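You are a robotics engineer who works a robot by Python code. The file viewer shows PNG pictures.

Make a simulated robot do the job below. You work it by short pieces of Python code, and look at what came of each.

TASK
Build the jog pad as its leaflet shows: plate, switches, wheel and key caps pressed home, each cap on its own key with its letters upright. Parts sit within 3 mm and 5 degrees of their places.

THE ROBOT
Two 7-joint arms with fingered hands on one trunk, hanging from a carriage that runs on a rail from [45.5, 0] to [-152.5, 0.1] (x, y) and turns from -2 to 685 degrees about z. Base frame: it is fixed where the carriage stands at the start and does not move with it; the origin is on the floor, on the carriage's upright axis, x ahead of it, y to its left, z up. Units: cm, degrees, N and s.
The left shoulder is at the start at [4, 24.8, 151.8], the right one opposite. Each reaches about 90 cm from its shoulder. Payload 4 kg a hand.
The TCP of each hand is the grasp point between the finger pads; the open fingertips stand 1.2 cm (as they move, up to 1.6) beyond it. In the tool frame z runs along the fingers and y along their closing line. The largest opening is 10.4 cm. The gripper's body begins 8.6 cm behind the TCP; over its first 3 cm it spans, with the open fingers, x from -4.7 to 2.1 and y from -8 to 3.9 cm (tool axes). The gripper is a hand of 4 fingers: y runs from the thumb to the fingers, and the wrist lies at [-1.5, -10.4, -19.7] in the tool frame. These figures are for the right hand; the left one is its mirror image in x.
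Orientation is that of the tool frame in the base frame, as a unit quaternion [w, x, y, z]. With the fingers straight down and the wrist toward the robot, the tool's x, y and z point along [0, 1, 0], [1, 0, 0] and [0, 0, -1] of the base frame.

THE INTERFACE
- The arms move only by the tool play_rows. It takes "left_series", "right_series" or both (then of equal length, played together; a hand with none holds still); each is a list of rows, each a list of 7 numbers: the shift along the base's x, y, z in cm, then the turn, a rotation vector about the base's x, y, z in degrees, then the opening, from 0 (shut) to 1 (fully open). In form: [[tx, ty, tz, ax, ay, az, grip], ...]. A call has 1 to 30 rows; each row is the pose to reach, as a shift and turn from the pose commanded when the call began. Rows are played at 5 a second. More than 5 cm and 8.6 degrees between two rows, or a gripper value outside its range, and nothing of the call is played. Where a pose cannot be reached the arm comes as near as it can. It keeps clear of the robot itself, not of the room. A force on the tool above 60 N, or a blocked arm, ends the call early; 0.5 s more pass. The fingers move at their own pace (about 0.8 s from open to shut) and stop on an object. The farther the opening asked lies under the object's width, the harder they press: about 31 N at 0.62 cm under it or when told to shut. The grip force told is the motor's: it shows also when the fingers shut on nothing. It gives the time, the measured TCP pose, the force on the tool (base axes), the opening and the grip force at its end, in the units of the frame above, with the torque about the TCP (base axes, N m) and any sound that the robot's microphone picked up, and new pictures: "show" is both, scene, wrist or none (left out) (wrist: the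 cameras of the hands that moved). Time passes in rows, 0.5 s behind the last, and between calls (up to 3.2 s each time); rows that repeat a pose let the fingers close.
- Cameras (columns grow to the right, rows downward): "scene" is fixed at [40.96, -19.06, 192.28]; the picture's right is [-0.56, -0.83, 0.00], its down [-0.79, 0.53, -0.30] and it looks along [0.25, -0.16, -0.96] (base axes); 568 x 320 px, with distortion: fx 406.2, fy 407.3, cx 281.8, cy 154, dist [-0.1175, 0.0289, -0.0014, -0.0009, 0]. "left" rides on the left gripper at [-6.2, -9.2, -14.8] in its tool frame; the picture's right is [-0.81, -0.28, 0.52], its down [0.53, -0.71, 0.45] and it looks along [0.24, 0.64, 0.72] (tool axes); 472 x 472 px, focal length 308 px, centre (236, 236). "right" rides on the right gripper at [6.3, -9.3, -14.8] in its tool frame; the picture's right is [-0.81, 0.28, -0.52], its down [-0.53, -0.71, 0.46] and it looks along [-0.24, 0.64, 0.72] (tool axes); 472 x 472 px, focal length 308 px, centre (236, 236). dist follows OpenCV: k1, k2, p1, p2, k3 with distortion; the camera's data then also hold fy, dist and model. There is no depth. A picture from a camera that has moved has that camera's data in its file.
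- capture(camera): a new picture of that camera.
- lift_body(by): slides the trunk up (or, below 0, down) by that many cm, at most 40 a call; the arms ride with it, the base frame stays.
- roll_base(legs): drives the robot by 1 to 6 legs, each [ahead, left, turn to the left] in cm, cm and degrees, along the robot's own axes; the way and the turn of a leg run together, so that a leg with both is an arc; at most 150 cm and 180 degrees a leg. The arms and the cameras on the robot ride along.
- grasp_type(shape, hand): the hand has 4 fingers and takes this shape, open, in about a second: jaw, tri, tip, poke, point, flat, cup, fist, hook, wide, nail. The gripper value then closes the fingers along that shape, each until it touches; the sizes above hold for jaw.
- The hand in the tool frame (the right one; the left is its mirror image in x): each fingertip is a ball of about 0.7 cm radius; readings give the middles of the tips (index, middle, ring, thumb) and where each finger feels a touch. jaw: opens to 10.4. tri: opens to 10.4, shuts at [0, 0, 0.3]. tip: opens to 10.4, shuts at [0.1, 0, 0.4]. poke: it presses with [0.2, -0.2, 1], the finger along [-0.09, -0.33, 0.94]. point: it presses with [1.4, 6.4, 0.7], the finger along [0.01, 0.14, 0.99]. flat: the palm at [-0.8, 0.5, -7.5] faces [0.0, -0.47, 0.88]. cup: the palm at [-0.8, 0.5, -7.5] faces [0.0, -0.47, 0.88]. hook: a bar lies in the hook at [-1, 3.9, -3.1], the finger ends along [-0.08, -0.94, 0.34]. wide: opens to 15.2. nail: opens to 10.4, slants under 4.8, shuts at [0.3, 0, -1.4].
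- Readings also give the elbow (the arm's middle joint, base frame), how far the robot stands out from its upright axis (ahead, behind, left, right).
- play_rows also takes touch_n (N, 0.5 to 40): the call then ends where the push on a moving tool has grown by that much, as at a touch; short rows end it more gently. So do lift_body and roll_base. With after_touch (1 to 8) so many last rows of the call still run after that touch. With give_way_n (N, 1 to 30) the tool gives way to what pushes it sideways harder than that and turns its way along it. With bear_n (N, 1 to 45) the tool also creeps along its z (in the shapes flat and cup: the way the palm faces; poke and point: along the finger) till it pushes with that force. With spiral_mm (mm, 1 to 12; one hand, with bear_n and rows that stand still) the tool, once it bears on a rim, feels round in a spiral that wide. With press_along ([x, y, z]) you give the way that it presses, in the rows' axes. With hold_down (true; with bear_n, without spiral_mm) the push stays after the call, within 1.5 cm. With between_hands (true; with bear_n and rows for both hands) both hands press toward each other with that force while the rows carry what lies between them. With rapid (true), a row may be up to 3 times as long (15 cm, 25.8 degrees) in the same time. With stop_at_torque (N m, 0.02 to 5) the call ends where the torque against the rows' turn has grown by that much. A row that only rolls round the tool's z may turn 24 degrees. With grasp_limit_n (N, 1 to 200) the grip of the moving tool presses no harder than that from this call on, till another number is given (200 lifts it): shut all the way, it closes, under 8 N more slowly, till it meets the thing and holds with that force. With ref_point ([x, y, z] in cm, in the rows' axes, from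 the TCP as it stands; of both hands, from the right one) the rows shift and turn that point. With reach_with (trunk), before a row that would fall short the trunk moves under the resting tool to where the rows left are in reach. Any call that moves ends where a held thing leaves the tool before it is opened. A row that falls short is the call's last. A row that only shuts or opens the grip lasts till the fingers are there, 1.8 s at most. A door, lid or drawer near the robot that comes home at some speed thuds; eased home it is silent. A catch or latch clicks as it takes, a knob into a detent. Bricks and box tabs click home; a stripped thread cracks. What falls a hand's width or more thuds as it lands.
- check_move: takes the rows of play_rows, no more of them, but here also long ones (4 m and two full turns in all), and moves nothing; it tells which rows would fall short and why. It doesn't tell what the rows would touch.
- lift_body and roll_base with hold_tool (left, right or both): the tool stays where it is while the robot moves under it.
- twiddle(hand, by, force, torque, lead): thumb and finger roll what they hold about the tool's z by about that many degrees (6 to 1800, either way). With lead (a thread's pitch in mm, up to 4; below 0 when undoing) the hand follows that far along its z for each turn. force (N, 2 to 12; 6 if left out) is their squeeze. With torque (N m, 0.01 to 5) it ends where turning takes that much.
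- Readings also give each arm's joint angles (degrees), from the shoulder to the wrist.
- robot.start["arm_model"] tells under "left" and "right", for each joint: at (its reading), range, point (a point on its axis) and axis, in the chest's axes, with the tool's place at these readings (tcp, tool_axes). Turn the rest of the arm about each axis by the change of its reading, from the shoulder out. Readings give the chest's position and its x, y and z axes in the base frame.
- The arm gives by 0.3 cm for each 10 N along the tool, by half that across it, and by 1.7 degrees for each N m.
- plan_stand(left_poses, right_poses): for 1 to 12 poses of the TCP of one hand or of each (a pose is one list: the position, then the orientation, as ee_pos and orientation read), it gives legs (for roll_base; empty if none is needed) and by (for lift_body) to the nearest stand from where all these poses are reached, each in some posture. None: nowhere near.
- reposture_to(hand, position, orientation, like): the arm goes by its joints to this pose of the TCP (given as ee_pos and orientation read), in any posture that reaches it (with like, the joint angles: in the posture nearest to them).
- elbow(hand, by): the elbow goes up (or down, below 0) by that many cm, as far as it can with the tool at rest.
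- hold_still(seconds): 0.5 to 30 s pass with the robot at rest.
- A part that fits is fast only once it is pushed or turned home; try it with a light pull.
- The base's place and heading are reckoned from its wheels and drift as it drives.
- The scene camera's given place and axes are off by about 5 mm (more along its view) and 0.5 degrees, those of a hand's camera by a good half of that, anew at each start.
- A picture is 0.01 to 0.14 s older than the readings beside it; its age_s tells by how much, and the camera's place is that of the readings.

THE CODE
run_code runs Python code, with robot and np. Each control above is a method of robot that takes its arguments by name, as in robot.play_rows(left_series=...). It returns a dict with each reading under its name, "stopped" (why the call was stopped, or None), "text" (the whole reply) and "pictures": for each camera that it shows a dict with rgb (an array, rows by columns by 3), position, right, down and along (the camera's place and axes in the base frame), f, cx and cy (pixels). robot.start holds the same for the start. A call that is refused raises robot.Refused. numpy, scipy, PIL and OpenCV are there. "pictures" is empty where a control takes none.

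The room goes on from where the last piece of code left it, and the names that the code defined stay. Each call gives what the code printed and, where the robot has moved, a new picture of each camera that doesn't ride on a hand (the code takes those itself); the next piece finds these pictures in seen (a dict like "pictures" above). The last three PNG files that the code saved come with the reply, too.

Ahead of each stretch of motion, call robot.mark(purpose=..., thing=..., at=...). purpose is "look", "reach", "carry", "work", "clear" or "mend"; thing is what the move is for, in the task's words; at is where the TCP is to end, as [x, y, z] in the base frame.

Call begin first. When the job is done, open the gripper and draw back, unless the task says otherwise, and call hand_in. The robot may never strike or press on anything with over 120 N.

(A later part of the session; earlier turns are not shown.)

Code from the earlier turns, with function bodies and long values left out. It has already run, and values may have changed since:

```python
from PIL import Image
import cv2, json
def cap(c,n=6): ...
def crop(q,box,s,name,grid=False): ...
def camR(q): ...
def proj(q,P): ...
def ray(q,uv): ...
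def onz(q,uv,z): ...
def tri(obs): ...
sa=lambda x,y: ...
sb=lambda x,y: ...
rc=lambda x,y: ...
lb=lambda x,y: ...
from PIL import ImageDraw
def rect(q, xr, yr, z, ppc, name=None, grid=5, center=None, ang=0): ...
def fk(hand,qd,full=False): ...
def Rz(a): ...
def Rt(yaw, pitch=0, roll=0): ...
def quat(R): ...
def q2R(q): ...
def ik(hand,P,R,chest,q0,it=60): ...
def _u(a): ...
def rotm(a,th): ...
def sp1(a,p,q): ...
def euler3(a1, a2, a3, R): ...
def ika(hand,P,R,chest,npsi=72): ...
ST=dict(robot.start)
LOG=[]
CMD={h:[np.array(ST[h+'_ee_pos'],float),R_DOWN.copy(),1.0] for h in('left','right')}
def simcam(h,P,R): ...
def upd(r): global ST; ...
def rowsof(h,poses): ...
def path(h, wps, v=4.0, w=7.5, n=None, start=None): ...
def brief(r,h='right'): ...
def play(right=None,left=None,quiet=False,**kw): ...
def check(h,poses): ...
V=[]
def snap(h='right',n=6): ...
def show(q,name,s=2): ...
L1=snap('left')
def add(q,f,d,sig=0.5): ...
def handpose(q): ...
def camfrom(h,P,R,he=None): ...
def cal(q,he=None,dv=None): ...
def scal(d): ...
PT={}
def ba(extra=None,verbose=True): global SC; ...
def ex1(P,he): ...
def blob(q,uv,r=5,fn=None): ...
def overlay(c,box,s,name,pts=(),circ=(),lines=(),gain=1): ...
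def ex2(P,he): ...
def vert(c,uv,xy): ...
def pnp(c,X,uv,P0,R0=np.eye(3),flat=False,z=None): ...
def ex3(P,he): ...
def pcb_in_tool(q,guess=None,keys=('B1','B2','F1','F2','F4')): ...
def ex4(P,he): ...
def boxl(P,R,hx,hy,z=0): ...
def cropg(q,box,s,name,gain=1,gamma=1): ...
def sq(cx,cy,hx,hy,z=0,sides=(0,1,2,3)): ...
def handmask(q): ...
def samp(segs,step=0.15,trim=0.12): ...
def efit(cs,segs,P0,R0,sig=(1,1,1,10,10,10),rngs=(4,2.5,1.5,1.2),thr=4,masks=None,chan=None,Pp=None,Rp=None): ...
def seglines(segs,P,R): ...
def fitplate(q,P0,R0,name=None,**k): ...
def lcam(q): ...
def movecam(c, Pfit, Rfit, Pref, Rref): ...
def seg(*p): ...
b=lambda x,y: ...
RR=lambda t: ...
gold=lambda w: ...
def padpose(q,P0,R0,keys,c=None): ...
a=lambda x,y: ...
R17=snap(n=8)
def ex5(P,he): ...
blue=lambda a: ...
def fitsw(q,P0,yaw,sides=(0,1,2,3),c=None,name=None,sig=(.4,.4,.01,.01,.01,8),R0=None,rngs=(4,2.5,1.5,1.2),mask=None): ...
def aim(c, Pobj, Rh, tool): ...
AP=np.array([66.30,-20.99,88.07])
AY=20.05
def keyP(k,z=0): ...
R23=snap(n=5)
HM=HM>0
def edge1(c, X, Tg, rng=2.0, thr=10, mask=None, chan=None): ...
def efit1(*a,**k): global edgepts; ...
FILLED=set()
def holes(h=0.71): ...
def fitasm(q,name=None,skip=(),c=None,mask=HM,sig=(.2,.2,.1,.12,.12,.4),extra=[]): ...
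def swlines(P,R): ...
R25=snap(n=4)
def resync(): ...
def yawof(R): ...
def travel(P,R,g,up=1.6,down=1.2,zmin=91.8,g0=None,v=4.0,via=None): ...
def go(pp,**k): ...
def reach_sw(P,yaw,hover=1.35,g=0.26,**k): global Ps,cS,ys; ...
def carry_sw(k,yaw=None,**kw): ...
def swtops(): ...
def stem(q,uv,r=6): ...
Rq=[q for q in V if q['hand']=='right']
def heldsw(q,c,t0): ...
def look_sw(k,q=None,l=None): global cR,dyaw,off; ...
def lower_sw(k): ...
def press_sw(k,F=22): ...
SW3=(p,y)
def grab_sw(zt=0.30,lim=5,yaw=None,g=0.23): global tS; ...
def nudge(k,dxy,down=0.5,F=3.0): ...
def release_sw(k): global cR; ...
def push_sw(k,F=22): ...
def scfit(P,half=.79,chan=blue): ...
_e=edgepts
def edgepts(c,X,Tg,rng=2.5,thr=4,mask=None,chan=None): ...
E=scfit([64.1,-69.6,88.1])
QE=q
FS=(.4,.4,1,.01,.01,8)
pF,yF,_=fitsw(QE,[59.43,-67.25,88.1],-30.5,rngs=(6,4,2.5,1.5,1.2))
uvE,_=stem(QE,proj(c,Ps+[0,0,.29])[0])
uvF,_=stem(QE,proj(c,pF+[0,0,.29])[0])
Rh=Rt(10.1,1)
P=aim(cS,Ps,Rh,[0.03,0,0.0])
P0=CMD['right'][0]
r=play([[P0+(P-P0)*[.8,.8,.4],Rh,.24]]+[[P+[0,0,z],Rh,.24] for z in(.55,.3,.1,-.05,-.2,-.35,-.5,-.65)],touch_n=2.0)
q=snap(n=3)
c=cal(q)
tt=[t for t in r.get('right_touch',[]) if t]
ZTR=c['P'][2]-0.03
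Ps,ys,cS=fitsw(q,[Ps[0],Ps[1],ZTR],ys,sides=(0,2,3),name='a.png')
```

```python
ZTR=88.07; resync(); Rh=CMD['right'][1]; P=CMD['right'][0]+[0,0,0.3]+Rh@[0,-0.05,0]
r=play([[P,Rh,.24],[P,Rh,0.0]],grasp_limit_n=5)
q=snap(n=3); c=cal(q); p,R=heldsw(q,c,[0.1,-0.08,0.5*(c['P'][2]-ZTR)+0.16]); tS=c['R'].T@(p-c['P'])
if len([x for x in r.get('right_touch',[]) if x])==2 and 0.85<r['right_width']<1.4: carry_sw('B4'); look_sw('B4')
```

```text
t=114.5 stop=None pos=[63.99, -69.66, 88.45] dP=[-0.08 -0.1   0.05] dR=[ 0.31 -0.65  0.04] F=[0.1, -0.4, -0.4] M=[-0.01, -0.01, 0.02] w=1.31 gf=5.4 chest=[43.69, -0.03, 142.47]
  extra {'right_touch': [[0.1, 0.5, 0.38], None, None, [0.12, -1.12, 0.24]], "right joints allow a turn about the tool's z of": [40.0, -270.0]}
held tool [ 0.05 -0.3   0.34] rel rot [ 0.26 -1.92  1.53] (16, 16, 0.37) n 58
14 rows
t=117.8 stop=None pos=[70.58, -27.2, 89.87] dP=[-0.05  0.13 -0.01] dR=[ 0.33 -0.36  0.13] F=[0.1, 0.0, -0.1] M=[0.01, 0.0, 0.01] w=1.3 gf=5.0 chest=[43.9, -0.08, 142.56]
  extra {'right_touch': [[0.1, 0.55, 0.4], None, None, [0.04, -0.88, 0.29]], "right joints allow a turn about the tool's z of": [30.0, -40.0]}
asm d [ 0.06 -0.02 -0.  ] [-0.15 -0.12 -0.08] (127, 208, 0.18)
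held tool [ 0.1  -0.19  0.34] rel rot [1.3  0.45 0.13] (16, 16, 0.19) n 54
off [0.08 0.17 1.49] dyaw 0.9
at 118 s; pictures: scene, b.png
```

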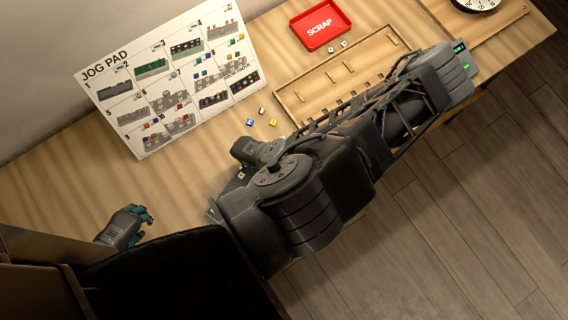

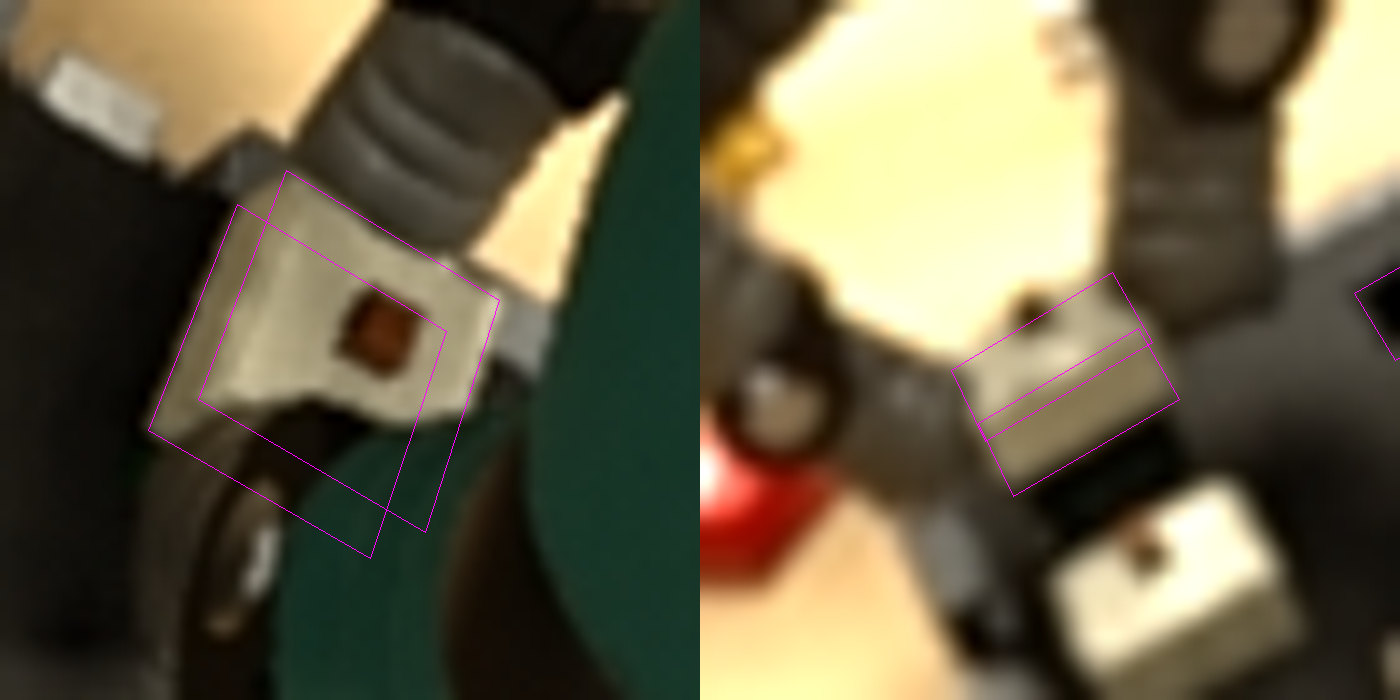

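```python
def finish_sw(k):
    lower_sw(k)
    if (off[2]<1.02 and np.abs(off[:2]).max()<0.2) or np.abs(off[:2]).max()<0.055:
        if release_sw(k): print('snap',push_sw(k))
finish_sw('B4')
```

```text
t=119.8 stop=stopped in row 7 (right hand): the force on the tool changed by as much as was asked; the commanded pose now lies on the row's line, as far along as the tool got pos=[70.66, -27.58, 89.42] dP=[0. 0. 0.] dR=[ 0.3  -0.21  0.17] F=[-0.8, 0.6, 0.6] M=[0.05, 0.0, -0.04] w=1.14 gf=4.9 chest=[43.9, -0.09, 142.56]
  extra {'right_touch': [[0.24, 0.69, 0.52], None, None, [0.06, -0.99, 0.4]], "right joints allow a turn about the tool's z of": [30.0, -40.0], 'stopped in row 7 (right hand)': "the force on the tool changed by as much as was asked; the commanded pose now lies on the row's line, as far along as the tool got"}
asm d [ 0.05 -0.05  0.01] [-0.19 -0.11 -0.14] (124, 208, 0.19)
held tool [ 0.1  -0.26  0.34] rel rot [ 1.9  -0.6   0.29] (16, 16, 0.41) n 54
off [-0.03 -0.1   0.94] dyaw 0.5
t=121.5 stop=None pos=[70.29, -27.48, 90.23] dP=[-0.13  0.01 -0.12] dR=[ 0.39 -0.27  0.17] F=[0.3, 0.5, 0.0] M=[0.0, 0.0, 0.01] w=2.13 gf=0.0 chest=[43.9, -0.09, 142.56]
  extra {"right joints allow a turn about the tool's z of": [30.0, -20.0]}
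asm d [ 0.02 -0.02 -0.03] [-0.12 -0.12 -0.19] (128, 208, 0.2)
stem height 1.00 (home 0.99) side 0.02 n 44
t=124.2 stop=stopped in row 7 (right hand): the force on the tool changed by as much as was asked; the commanded pose now lies on the row's line, as far along as the tool got pos=[70.63, -27.26, 90.15] dP=[0. 0. 0.] dR=[ 0.64 -0.31  0.26] F=[-0.6, 0.0, 4.2] M=[0.03, 0.01, -0.02] w=0.0 gf=7.2 chest=[43.91, -0.1, 142.55]
  extra {"right joints allow a turn about the tool's z of": [30.0, -40.0], 'heard': 'snap', 'stopped in row 7 (right hand)': "the force on the tool changed by as much as was asked; the commanded pose now lies on the row's line, as far along as the tool got"}
snap True
at 124 s; pictures: scene, b.png
```

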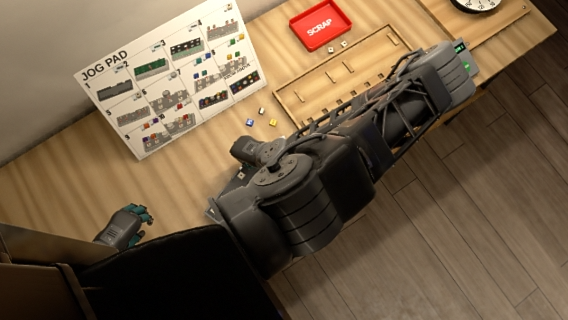

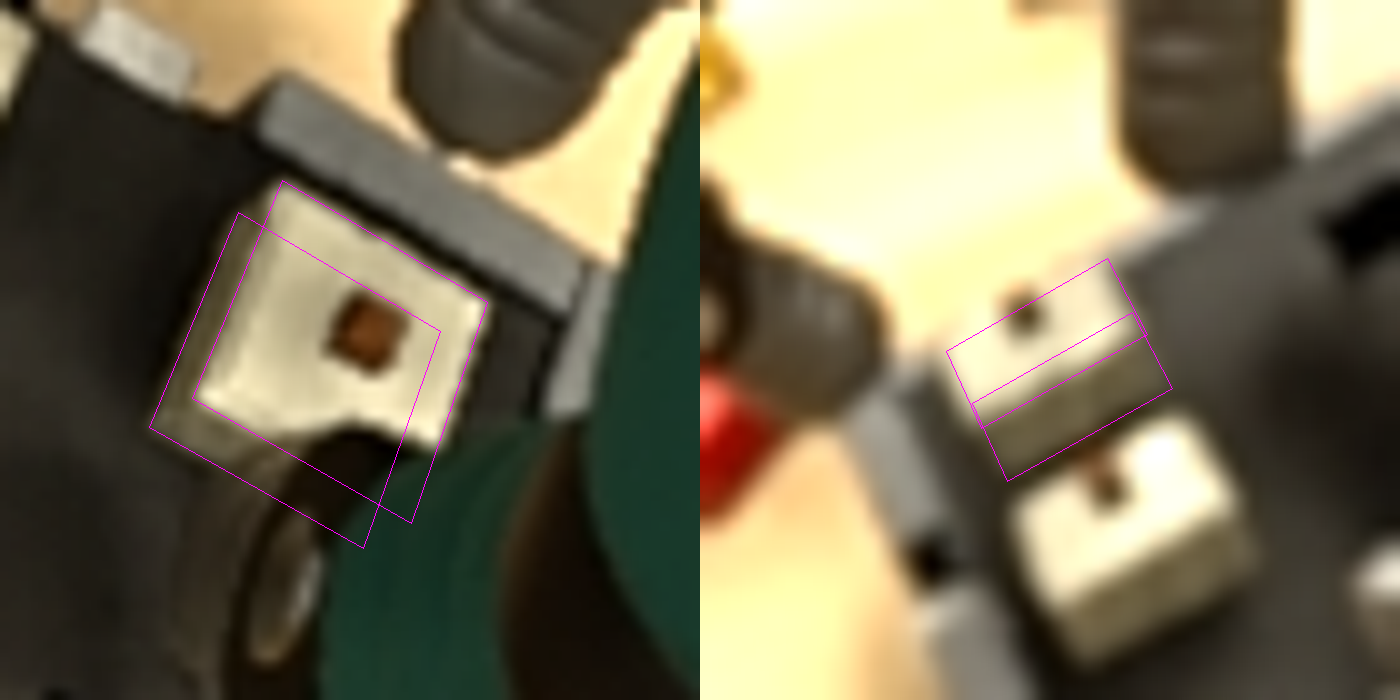

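```python
def sideview(cL,c,name,yr=(-4.5,5.5),zr=(-5,2.2),ppc=130,extra=None):
    ys_=yr[1]-(np.arange(int((yr[1]-yr[0])*ppc))+.5)/ppc; zs=zr[0]+(np.arange(int((zr[1]-zr[0])*ppc))+.5)/ppc
    YY,ZZ=np.meshgrid(ys_,zs); X=np.stack([0*YY.ravel(),YY.ravel(),ZZ.ravel()],1)@c['R'].T+c['P']
    uv=(proj(cL,X)-.5).astype(np.float32).reshape(*YY.shape,2)
    a=cv2.remap(cL['f32'].astype(np.float32),uv[...,0],uv[...,1],cv2.INTER_CUBIC); im=Image.fromarray((255*(a/255).clip(0,1)**.7).astype(np.uint8)); d=ImageDraw.Draw(im,'RGBA')
    for y in range(int(yr[0]),int(yr[1])+1): u=(yr[1]-y)*ppc; d.line([u,0,u,im.height],fill=(0,255,255,90)); d.text((u+2,2),str(y),fill=(0,0,255))
    for z in range(int(zr[0]),int(zr[1])+1): v=(z-zr[0])*ppc; d.line([0,v,im.width,v],fill=(0,255,255,90)); d.text((2,v),str(z),fill=(0,0,255))
    im.save(name)
Lq=[q for q in V if q['hand']=='left']; Rq=[q for q in V if q['hand']=='right']
i=[j for j,q in enumerate(V) if q['hand']=='left' and abs(q['t']-117.8)<.1][0]
sideview(movecam(lcam(V[i]),AP+[0.07,0.03,-0.02],Rz(AY),AP,Rz(AY)),cal(V[i-1]),'a.png')
```

```text
at 124 s; pictures: a.png
```

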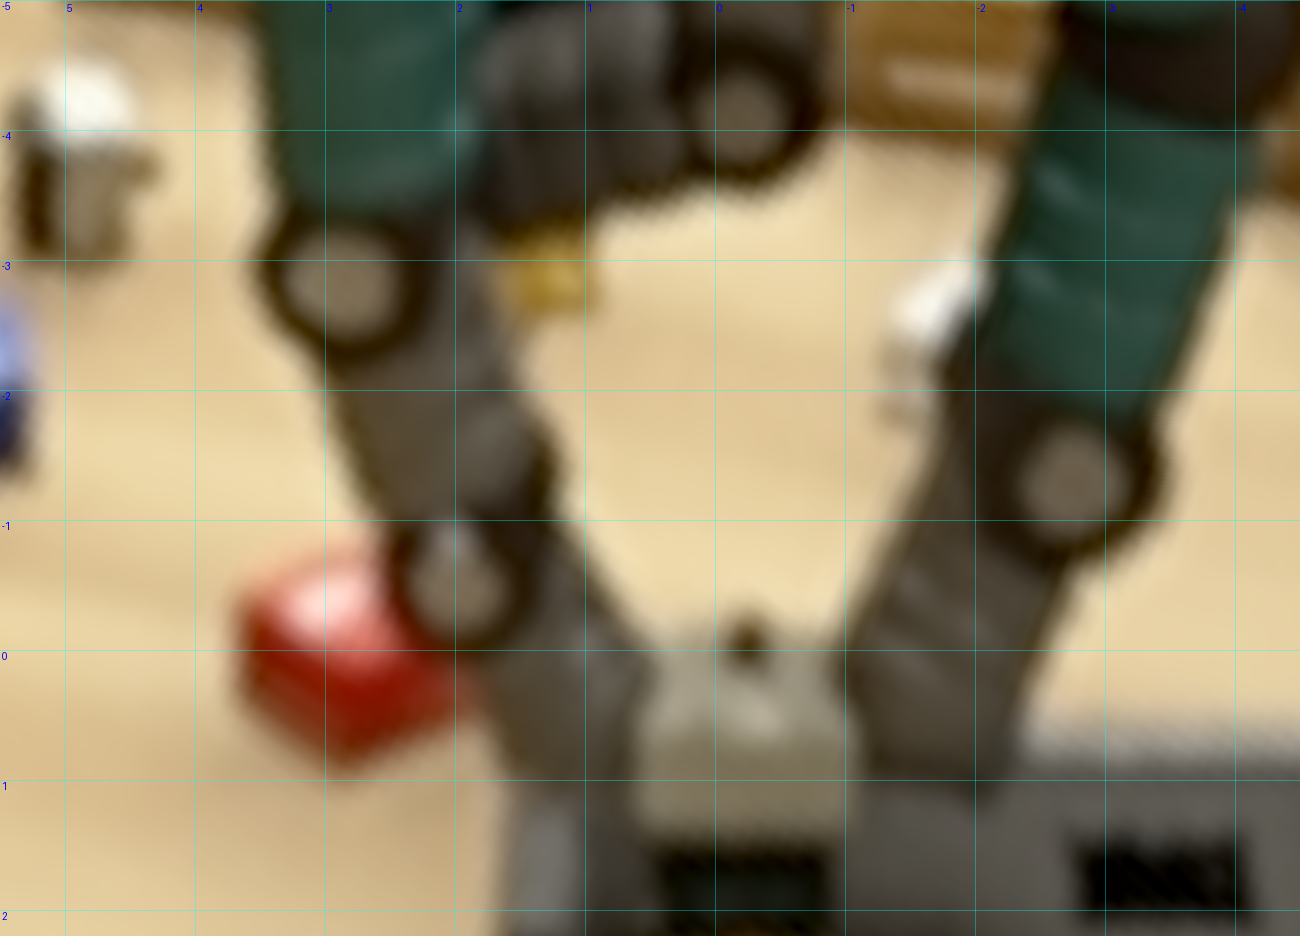

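```python
PF=np.array([59.42,-67.2,ZTR])
for a in(68,-112): 
    qq,mg,L=ika('right',PF+[0,0,.3],Rt(a,1),ST['chest position']); print(a,L,mg.max() if len(mg) else None)
robot.mark(purpose='reach',thing='switch',at=[59.42,-67.2,88.4])
r=go(travel(PF+[0,0,1.6],Rt(68,1),0.24,down=0.9)); print(r['right_joint angles'])
q=snap(n=4); Ps,ys,cS=fitsw(q,PF,57.7,name='a.png',rngs=(6,4,2.5,1.5,1.2),sides=(0,1,3)); show(q,'b.png'); QF=q
```

```text
68 63.10579087007255 51.62957092982401
-112 49.13691794008396 37.326797991249435
13 rows
t=128.1 stop=None pos=[59.23, -67.32, 89.6] dP=[-0.19 -0.12 -0.07] dR=[ 0.54  0.05 -0.04] F=[0.0, -0.3, -0.1] M=[0.0, 0.01, -0.01] w=2.36 gf=0.0 chest=[43.68, -0.18, 142.5]
  extra {"right joints allow a turn about the tool's z of": [120.0, -200.0]}
[8.7, 85.7, -82.7, 55.5, -0.9, 63.8, 27.2]
sw [ 59.36 -67.27  88.07] yaw 57.3 (17, 24, 0.15) tool [-0.1   0.06  1.55] relyaw -10.7 hand [ 59.25 -67.29  89.62]
at 128 s; pictures: scene, a.png, b.png
```

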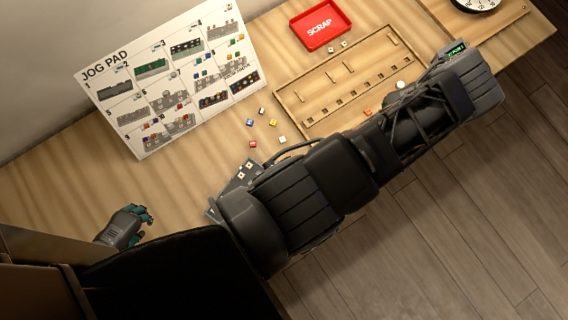

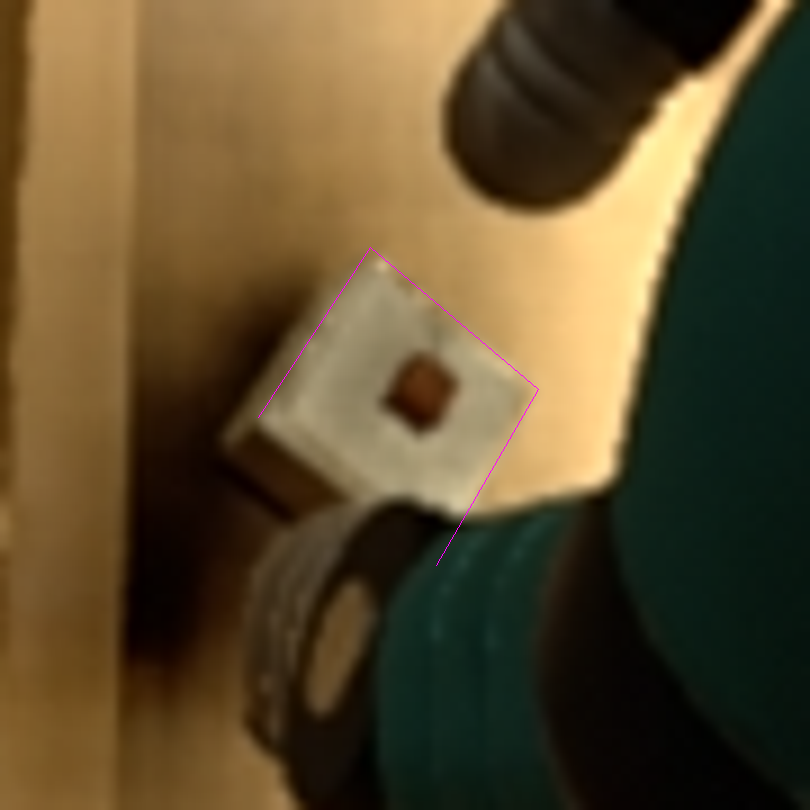

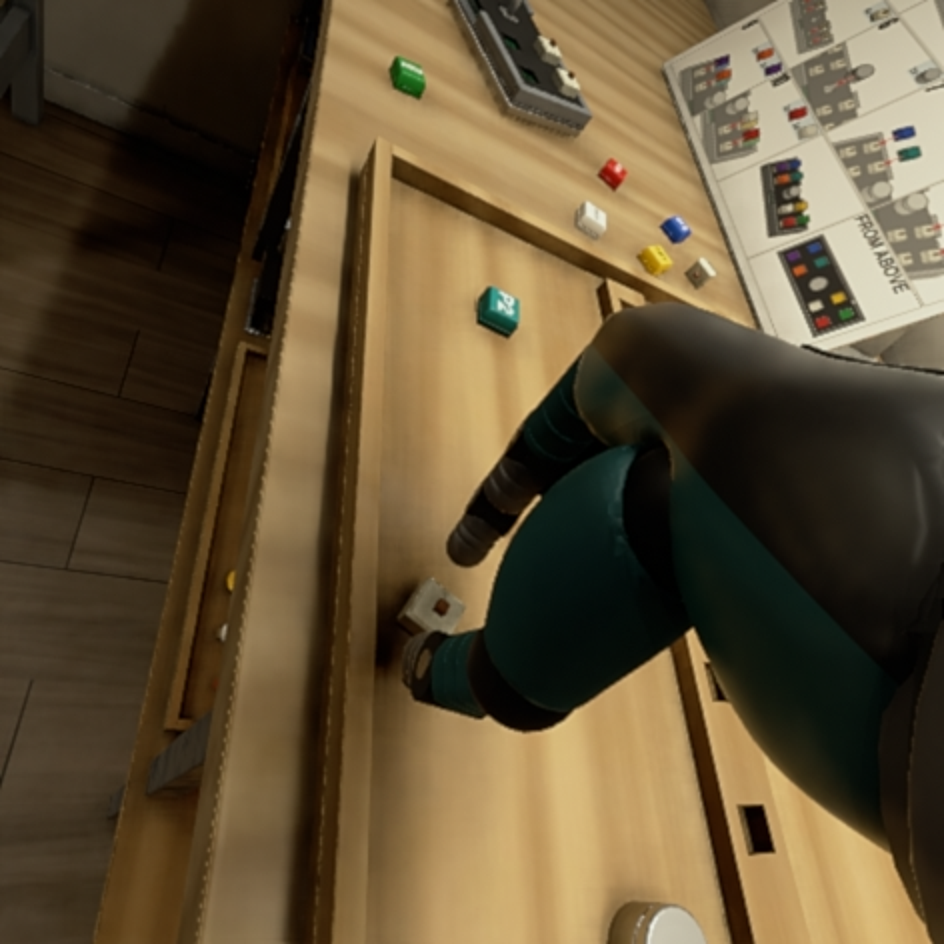

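```python
if grab_sw(0.31,yaw=67): carry_sw('F1'); look_sw('F1')
```

```text
t=130.3 stop=None pos=[59.35, -67.52, 88.33] dP=[-0.21 -0.33 -0.1 ] dR=[ 0.54  0.04 -0.18] F=[-1.6, -0.5, -0.3] M=[-0.02, -0.01, -0.01] w=0.99 gf=4.8 chest=[43.68, -0.18, 142.5]
  extra {'right_touch': [[0.12, 0.73, 0.4], None, None, [-0.17, -0.73, 0.34]], "right joints allow a turn about the tool's z of": [120.0, -200.0]}
held tool [0.04 0.01 0.27] rel rot [ 0.23  0.66 -2.45] (15, 16, 0.16) n 61
ok True
16 rows
t=134.1 stop=None pos=[62.14, -14.81, 89.75] dP=[-0.14 -0.18 -0.07] dR=[ 0.3  -0.2  -0.09] F=[0.3, -0.7, -0.1] M=[-0.01, -0.01, 0.0] w=0.98 gf=5.0 chest=[43.67, -0.13, 142.55]
  extra {'right_touch': [[0.12, 0.75, 0.4], None, None, [-0.14, -0.77, 0.27]], "right joints allow a turn about the tool's z of": [130.0, -60.0]}
asm d [-0.02 -0.06 -0.1 ] [ 0.   -0.01 -0.01] (82, 212, 0.19)
held tool [0.   0.01 0.27] rel rot [ 1.    1.25 -1.16] (16, 16, 0.12) n 55
off [-0.19 -0.13  1.52] dyaw -0.7
at 134 s; pictures: scene, b.png
```

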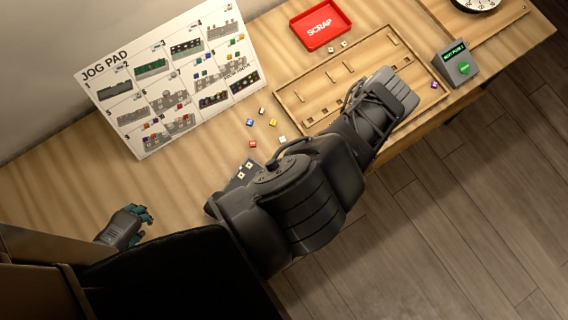

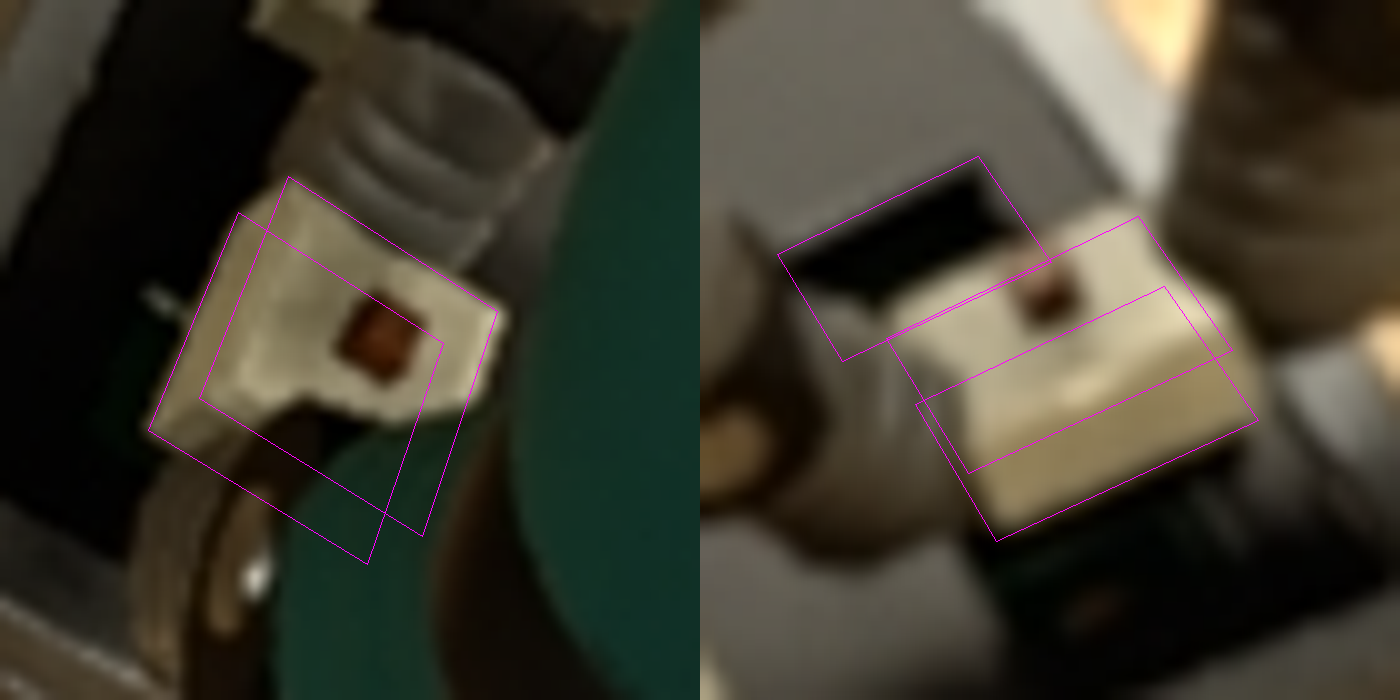

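```python
def rimsegs(x): 
    return [seg(-2.7,x[0],.1,2.7,x[0],.1),seg(x[1],-8.8,.1,x[1],-2,.1),seg(x[1],2,.1,x[1],8.8,.1),seg(2.7,x[2],.1,-2.7,x[2],.1)]
RIM0=np.array([8.99,-2.93,-8.99]); F0=set(FILLED)
def rimoff(q,fl,skip):
    FILLED.clear(); FILLED.update(fl); c=fitasm(q,skip=skip,extra=swtops()); out=[]
    for sg,ax in zip(rimsegs(RIM0),(1,0,0,1)):
        X,T_=samp([sg]); Rr=Rz(AY); m,n,ok,g=edge1(c,AP+X@Rr.T,T_@Rr.T,2.0,3,HM)
        out.append(round(float(np.median([(Rr.T@(onz(c,u,AP[2]+.1)-AP))[ax] for u in m[ok]])),3) if ok.sum()>5 else None)
    print('   ',out)
byt=lambda t,h='right':[q for q in V if q['hand']==h and abs(q['t']-t)<.1][-1]
rimoff(R23,[],('B1',)); rimoff(R25,[],('B1',)); rimoff(byt(86.9),['B1'],('B2',)); rimoff(byt(89.0),['B1'],('B2',)); rimoff(byt(102.0),['B1','B2'],('B3',)); rimoff(byt(119.8),['B1','B2','B3'],('B4',)); rimoff(byt(134.1),F0,('F1',))
FILLED.clear(); FILLED.update(F0)
fitasm(byt(134.1),'a.png',skip=('F1',),extra=swtops());
```

```text
asm d [0.02 0.05 0.02] [ 0.02 -0.05  0.08] (167, 196, 0.19)
    [9.061, -2.962, -2.968, -9.024]
asm d [-0.12 -0.01  0.1 ] [ 0.03 -0.01  0.01] (166, 196, 0.16)
    [9.049, -2.963, -2.964, -9.012]
asm d [ 0.04 -0.03  0.08] [ 0.14 -0.07  0.11] (198, 200, 0.16)
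    [9.022, -2.957, -2.959, -9.04]
asm d [-0.02  0.11  0.03] [ 0.17 -0.02  0.03] (199, 200, 0.16)
    [9.03, -2.96, -2.963, -9.045]
asm d [ 0.01 -0.03 -0.01] [ 0.05 -0.07 -0.06] (156, 204, 0.18)
    [9.035, -2.961, -2.979, -9.053]
asm d [ 0.05 -0.05  0.01] [-0.19 -0.11 -0.14] (124, 208, 0.19)
    [None, -2.969, None, -9.056]
asm d [-0.02 -0.06 -0.1 ] [ 0.   -0.01 -0.01] (82, 212, 0.19)
    [9.078, -2.972, -2.993, -9.016]
asm d [-0.02 -0.06 -0.1 ] [ 0.   -0.01 -0.01] (82, 212, 0.19)
at 134 s; pictures: a.png
```

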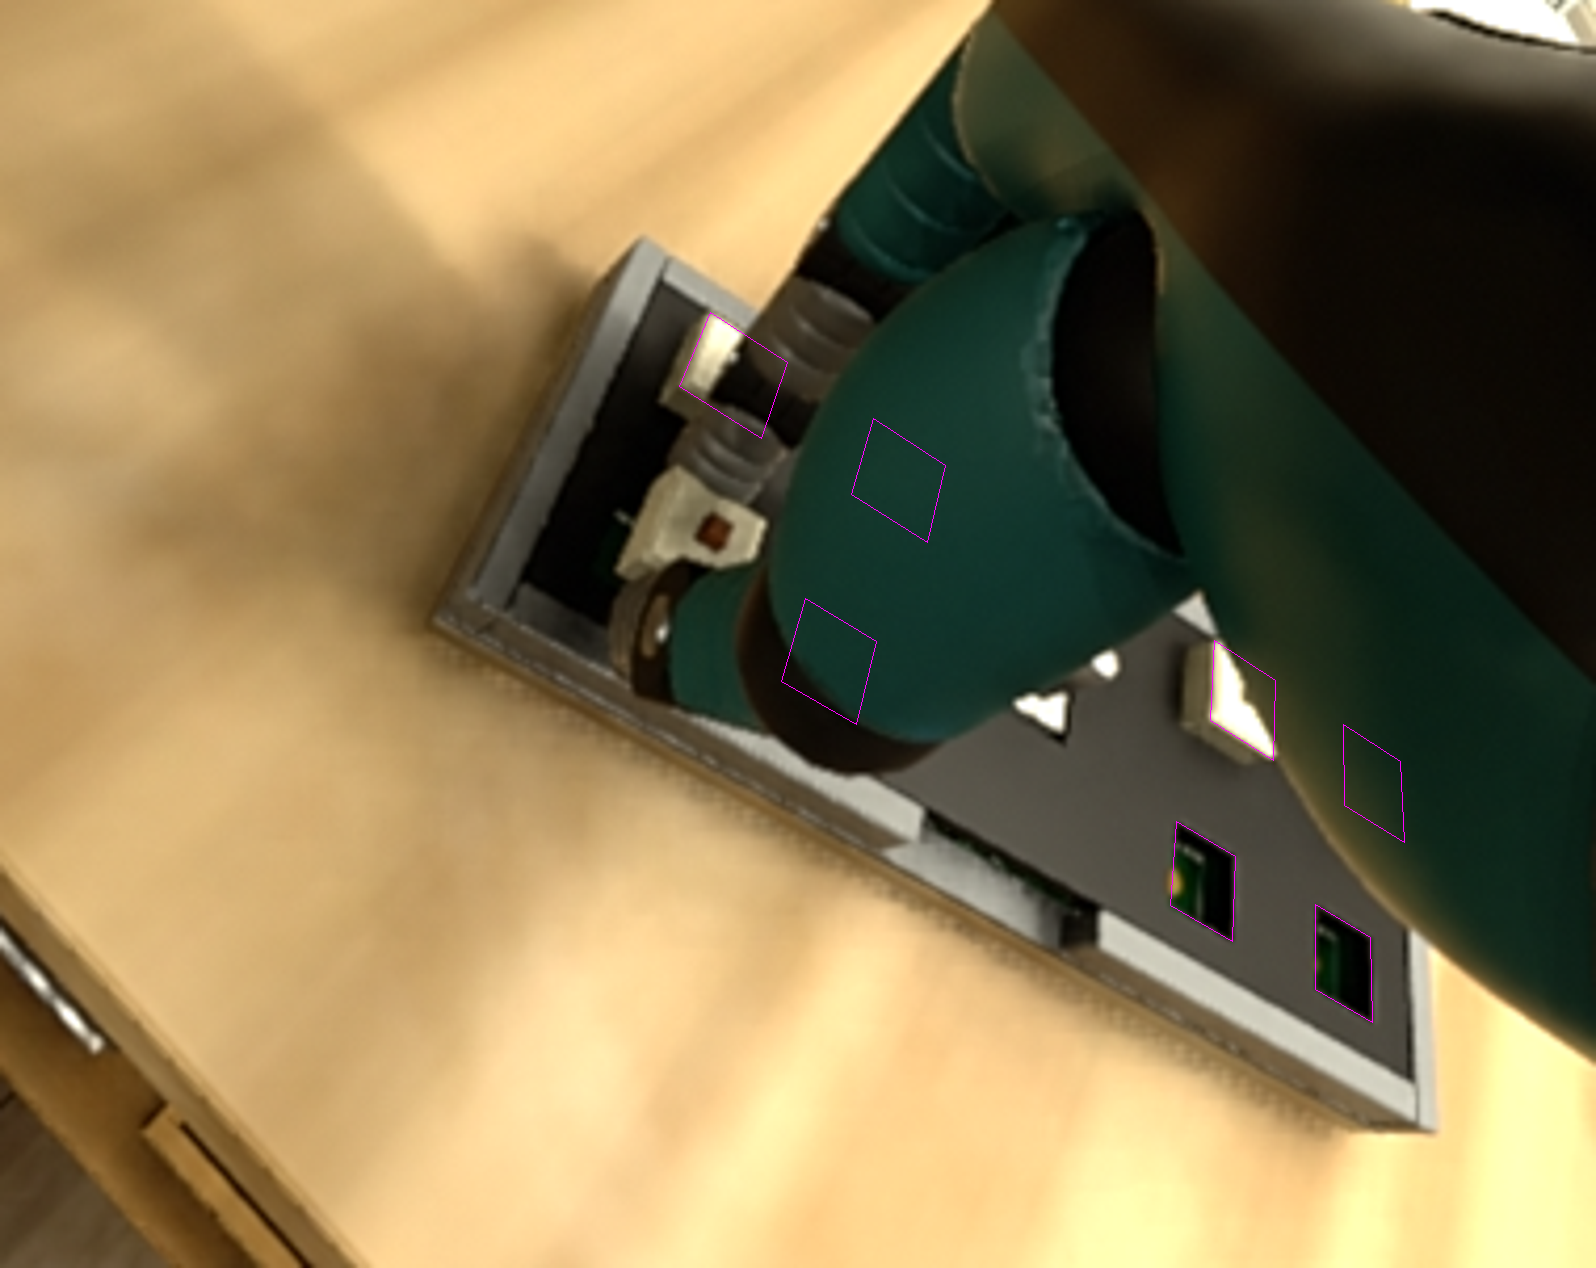

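```python
import inspect
RIM=rimsegs([9.04,-2.965,-9.04])
src=inspect.getsource(release_sw).replace("Rh,0.2]","Rh,GREL]").replace("extra=swtops()","extra=swtops()+RIM")
exec(src)
exec(inspect.getsource(look_sw).replace("extra=swtops()","extra=swtops()+RIM"))
GREL=0.18
off[1]=-0.145
robot.mark(purpose='carry',thing='switch',at=keyP('F1',1.1).round(2).tolist())
lower_sw('F1')
```

```text
t=135.9 stop=stopped in row 6 (right hand): the force on the tool changed by as much as was asked; the commanded pose now lies on the row's line, as far along as the tool got pos=[62.2, -14.47, 89.4] dP=[0. 0. 0.] dR=[ 0.34 -0.36  0.13] F=[0.4, 0.0, 1.7] M=[-0.04, 0.02, 0.0] w=0.78 gf=4.7 chest=[43.67, -0.12, 142.54]
  extra {'right_touch': [[0.18, 0.88, 0.37], None, None, [0.01, -0.92, 0.51]], "right joints allow a turn about the tool's z of": [130.0, -60.0], 'stopped in row 6 (right hand)': "the force on the tool changed by as much as was asked; the commanded pose now lies on the row's line, as far along as the tool got"}
asm d [-0.04  0.12  0.09] [-0.03 -0.07  0.14] (164, 366, 0.1)
held tool [0.03 0.02 0.27] rel rot [ 0.45  1.13 -2.26] (16, 16, 0.19) n 56
off [0.05 0.02 0.96] dyaw -1.4
at 136 s; pictures: scene, b.png
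```

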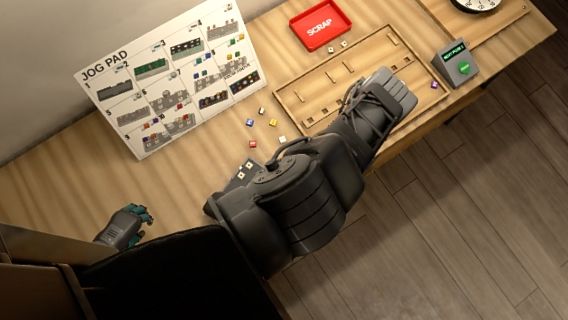

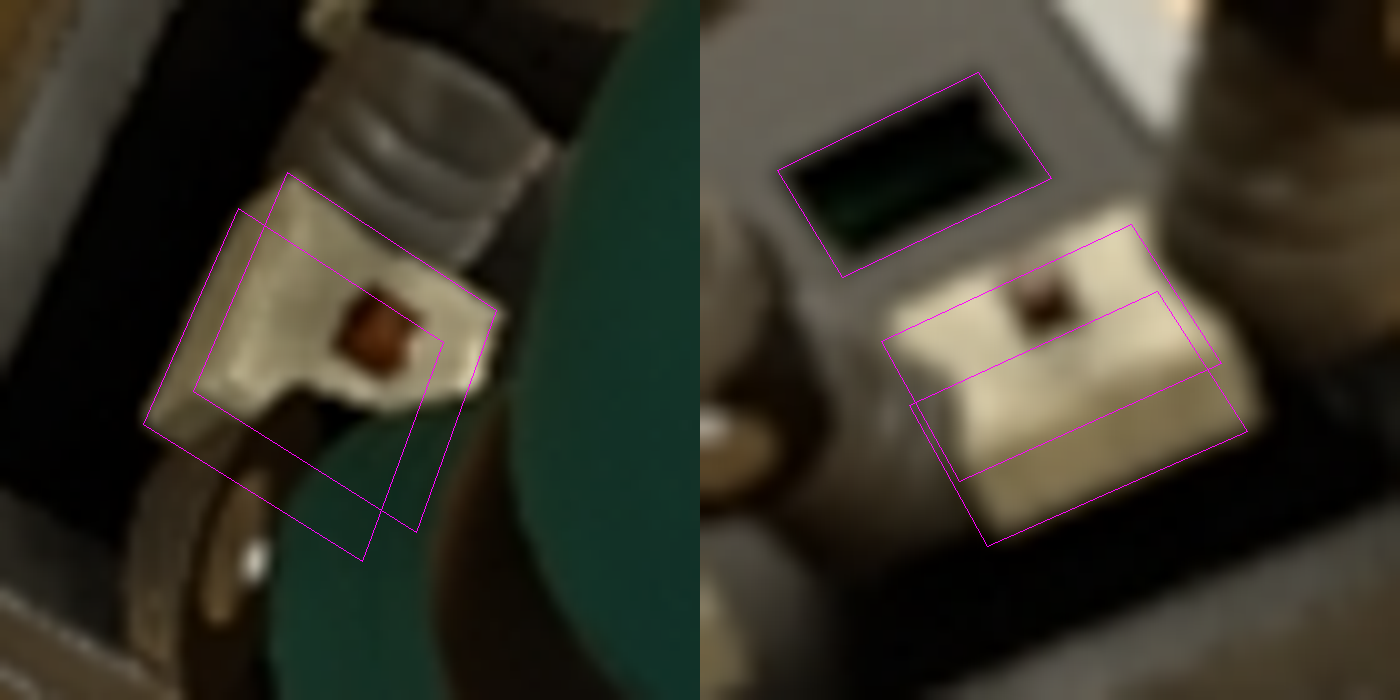

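```python
if release_sw('F1'): print('snap',push_sw('F1'))
```

```text
t=137.6 stop=None pos=[62.22, -14.7, 90.2] dP=[ 0.   -0.22 -0.17] dR=[ 0.34 -0.36  0.13] F=[1.3, 0.2, 0.1] M=[-0.01, -0.02, -0.01] w=1.77 gf=0.1 chest=[43.67, -0.11, 142.54]
  extra {"right joints allow a turn about the tool's z of": [130.0, -60.0]}
asm d [ 0.02 -0.01  0.08] [ 0.11 -0.1   0.17] (196, 366, 0.13)
stem height 0.98 (home 0.99) side 0.00 n 47
t=139.8 stop=stopped in row 9 (right hand): the force on the tool changed by as much as was asked; the commanded pose now lies on the row's line, as far along as the tool got pos=[62.28, -14.25, 89.84] dP=[0. 0. 0.] dR=[ 0.74 -0.78  0.03] F=[-0.8, 0.8, 2.4] M=[-0.01, 0.03, 0.01] w=0.0 gf=4.7 chest=[43.67, -0.11, 142.53]
  extra {"right joints allow a turn about the tool's z of": [130.0, -60.0], 'heard': 'snap', 'stopped in row 9 (right hand)': "the force on the tool changed by as much as was asked; the commanded pose now lies on the row's line, as far along as the tool got"}
snap True
at 140 s; pictures: scene, b.png
```

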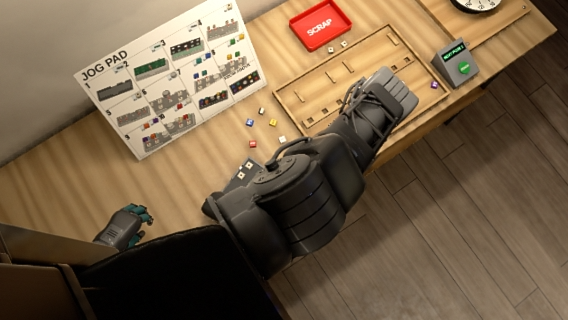

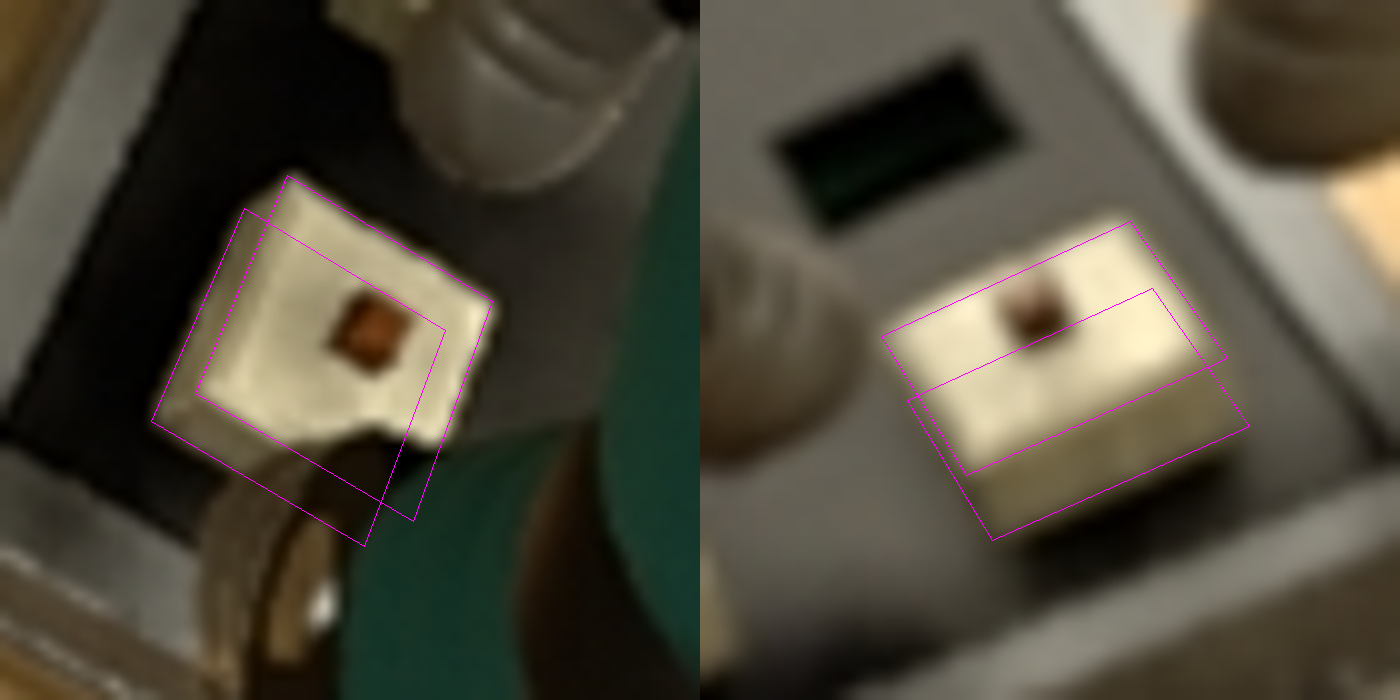

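```python
print({k:(v if np.size(v)<10 else np.shape(v)) for k,v in SC.items()})
s=cap('scene',6)
def scam(s):
    c=dict(SC); c['f32']=s['f32']; c['rgb']=s['rgb']; return c
sc=scam(s)
rect(sc,(52,100),(-92,-10),87.2,17,'a.png')
```

```text
{'position': array([ 40.99, -19.11, 192.71]), 'right': array([-0.56, -0.83, -0.01]), 'down': array([-0.79,  0.53, -0.3 ]), 'along': array([ 0.25, -0.16, -0.95]), 'f': 406.2, 'cx': 281.8, 'cy': 154.0, 'fy': 407.3, 'dist': array([-0.12,  0.03, -0.  , -0.  ,  0.  ]), 'model': 'radial', 'age_s': 0.031, 'rgb': (320, 568, 3), 'f32': (320, 568, 3), 'hand': 'scene'}
at 140 s; pictures: a.png
```

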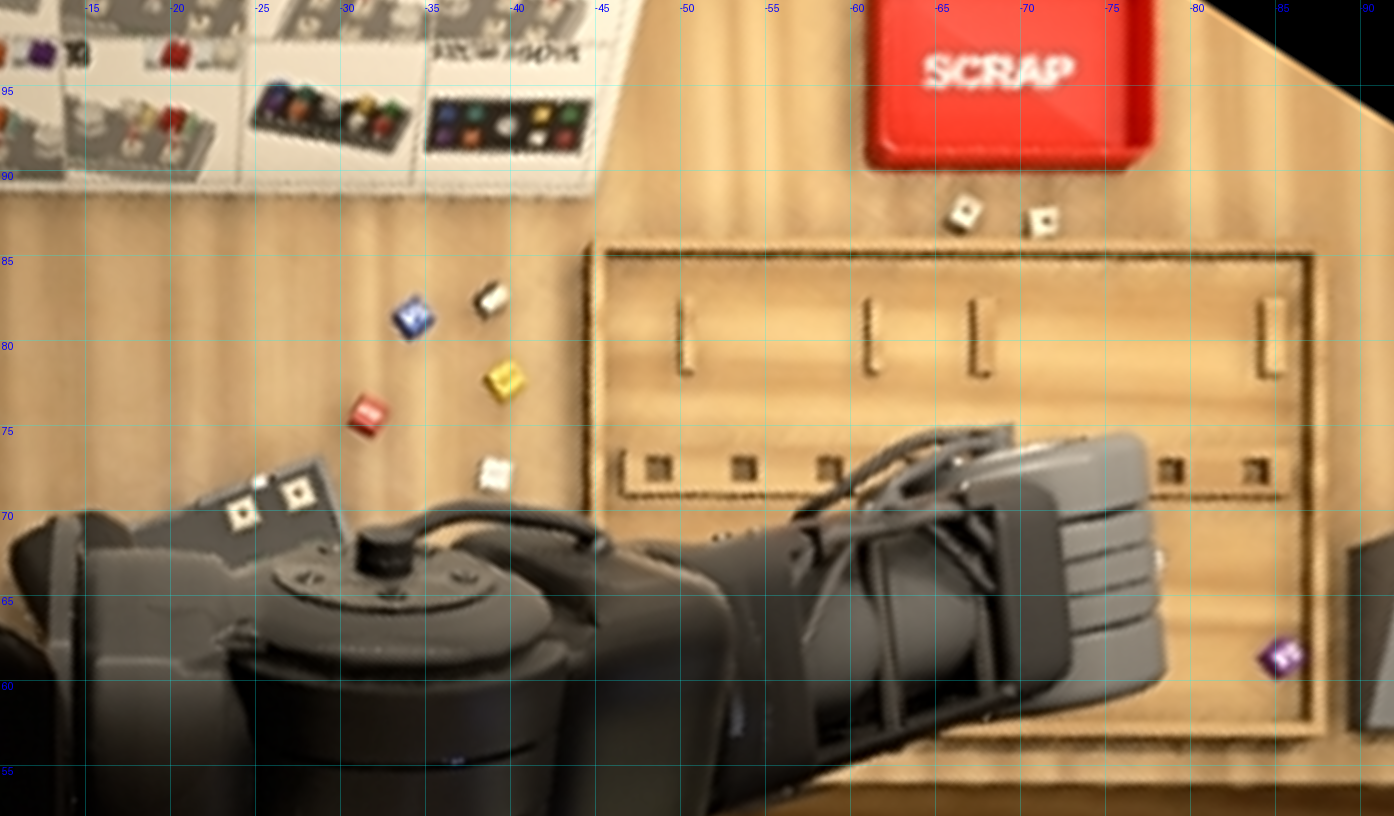

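```python
print([k for k in ST.keys() if 'right' in k])
for L in LOG[-12:]:
    print(L['time'],L.get('right_width'),L.get('right_fingertips') or L.get('right_tips'))
print([(round(q['t'],1),q['hand'],q['ee'].round(1).tolist()) for q in V if q['hand']=='right'])
```

```text
['right_ee_pos', 'right_orientation', 'right_contact_force', 'right_moment', 'right_width', 'right_gripper_force', 'right_shape', 'right_fingertips', 'right_joint angles', 'right_elbow', "right joints allow a turn about the tool's z of", 'right_mean force', 'right_touch', 'stopped in row 7 (right hand)', 'stopped in row 11 (right hand)', 'stopped in row 10 (right hand)', 'stopped in row 5 (right hand)', 'stopped in row 9 (right hand)', 'stopped in row 8 (right hand)', 'stopped in row 6 (right hand)']
113.2 2.76 [[0.02, 1.91, 0.37], [-0.97, -0.42, -4.66], [-2.54, -0.66, -5.51], [-0.01, -2.11, 0.32]]
114.5 1.31 [[0.12, 1.06, 0.41], [-0.9, -0.4, -4.93], [-2.48, -0.66, -5.68], [0.01, -1.63, 0.27]]
117.8 1.3 [[0.05, 1.02, 0.39], [-0.8, -0.29, -5.72], [-2.65, -0.47, -6.45], [0.09, -1.5, 0.26]]
119.8 1.14 [[0.05, 1.02, 0.39], [-0.8, -0.29, -5.72], [-2.65, -0.47, -6.45], [0.04, -1.63, 0.31]]
121.5 2.13 [[0.1, 1.81, 0.45], [-0.82, -0.39, -5.21], [-2.51, -0.62, -5.71], [0.1, -1.93, 0.3]]
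124.2 0.0 [[0.11, 0.5, 0.46], [-0.8, -0.27, -5.5], [-2.53, -0.6, -6.22], [-0.07, -0.21, 0.3]]
128.1 2.36 [[-0.05, 1.98, 0.45], [-0.97, -0.34, -4.65], [-2.59, -0.73, -5.61], [-0.01, -2.05, 0.36]]
130.3 0.99 [[0.13, 1.14, 0.38], [-0.92, -0.24, -5.25], [-2.54, -0.69, -6.1], [0.0, -1.38, 0.35]]
134.1 0.98 [[0.13, 1.14, 0.38], [-0.92, -0.34, -5.59], [-2.51, -0.54, -6.48], [-0.04, -1.38, 0.3]]
135.9 0.78 [[0.16, 1.19, 0.51], [-0.86, -0.28, -5.72], [-2.57, -0.49, -6.37], [-0.04, -1.29, 0.34]]
137.6 1.77 [[-0.05, 1.73, 0.36], [-0.8, -0.34, -5.17], [-2.52, -0.73, -5.73], [0.01, -1.77, 0.35]]
139.8 0.0 [[0.21, 0.03, 0.32], [-0.8, -0.34, -5.17], [-2.56, -0.55, -5.87], [-0.01, -0.69, 0.19]]
[(5.2, 'right', [72.0, -36.4, 112.9]), (6.8, 'right', [72.1, -36.4, 104.2]), (9.9, 'right', [79.8, -55.8, 92.5]), (13.3, 'right', [79.7, -55.9, 88.8]), (14.5, 'right', [79.3, -55.6, 88.4]), (15.8, 'right', [79.4, -55.7, 88.3]), (17.0, 'right', [79.4, -55.7, 90.8]), (17.0, 'right', [79.4, -55.7, 90.8]), (20.7, 'right', [66.6, -20.9, 89.9]), (22.4, 'right', [66.5, -20.7, 88.9]), (28.4, 'right', [80.0, -76.1, 92.0]), (28.4, 'right', [80.0, -76.1, 92.0]), (30.3, 'right', [80.2, -76.3, 88.7]), (37.4, 'right', [66.2, -21.0, 91.3]), (40.0, 'right', [66.3, -21.0, 88.4]), (40.8, 'right', [66.3, -21.0, 88.5]), (42.9, 'right', [66.3, -21.0, 89.8]), (45.4, 'right', [66.2, -20.9, 89.2]), (48.4, 'right', [65.6, -41.4, 90.4]), (48.4, 'right', [65.6, -41.4, 90.4]), (65.5, 'right', [65.5, -41.2, 88.1]), (67.3, 'right', [65.7, -41.3, 87.2]), (68.6, 'right', [65.6, -41.2, 87.3]), (70.7, 'right', [65.7, -41.2, 87.5]), (71.8, 'right', [65.7, -41.3, 89.8]), (74.2, 'right', [65.2, -13.5, 89.7]), (76.0, 'right', [65.2, -13.6, 89.3]), (77.7, 'right', [65.2, -13.6, 90.2]), (80.2, 'right', [65.4, -13.3, 89.9]), (82.5, 'right',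 [59.2, -38.4, 88.6]), (84.6, 'right', [59.1, -38.4, 87.6]), (86.9, 'right', [66.7, -17.1, 89.8]), (89.0, 'right', [66.5, -16.6, 89.3]), (96.0, 'right', [56.0, -43.3, 88.9]), (98.2, 'right', [56.2, -43.3, 87.3]), (100.4, 'right', [69.4, -24.2, 89.5]), (102.0, 'right', [69.3, -24.4, 89.4]), (103.6, 'right', [69.3, -24.1, 89.5]), (105.2, 'right', [69.2, -24.2, 90.2]), (111.5, 'right', [64.2, -69.8, 89.7]), (113.2, 'right', [64.1, -69.5, 88.1]), (114.5, 'right', [64.0, -69.7, 88.4]), (117.8, 'right', [70.6, -27.2, 89.9]), (119.8, 'right', [70.7, -27.6, 89.4]), (121.5, 'right', [70.3, -27.5, 90.2]), (128.1, 'right', [59.2, -67.3, 89.6]), (130.3, 'right', [59.4, -67.5, 88.3]), (134.1, 'right', [62.1, -14.8, 89.8]), (135.9, 'right', [62.2, -14.5, 89.4]), (137.6, 'right', [62.2, -14.7, 90.2])]
at 140 s; pictures: none, as the robot has not moved
```

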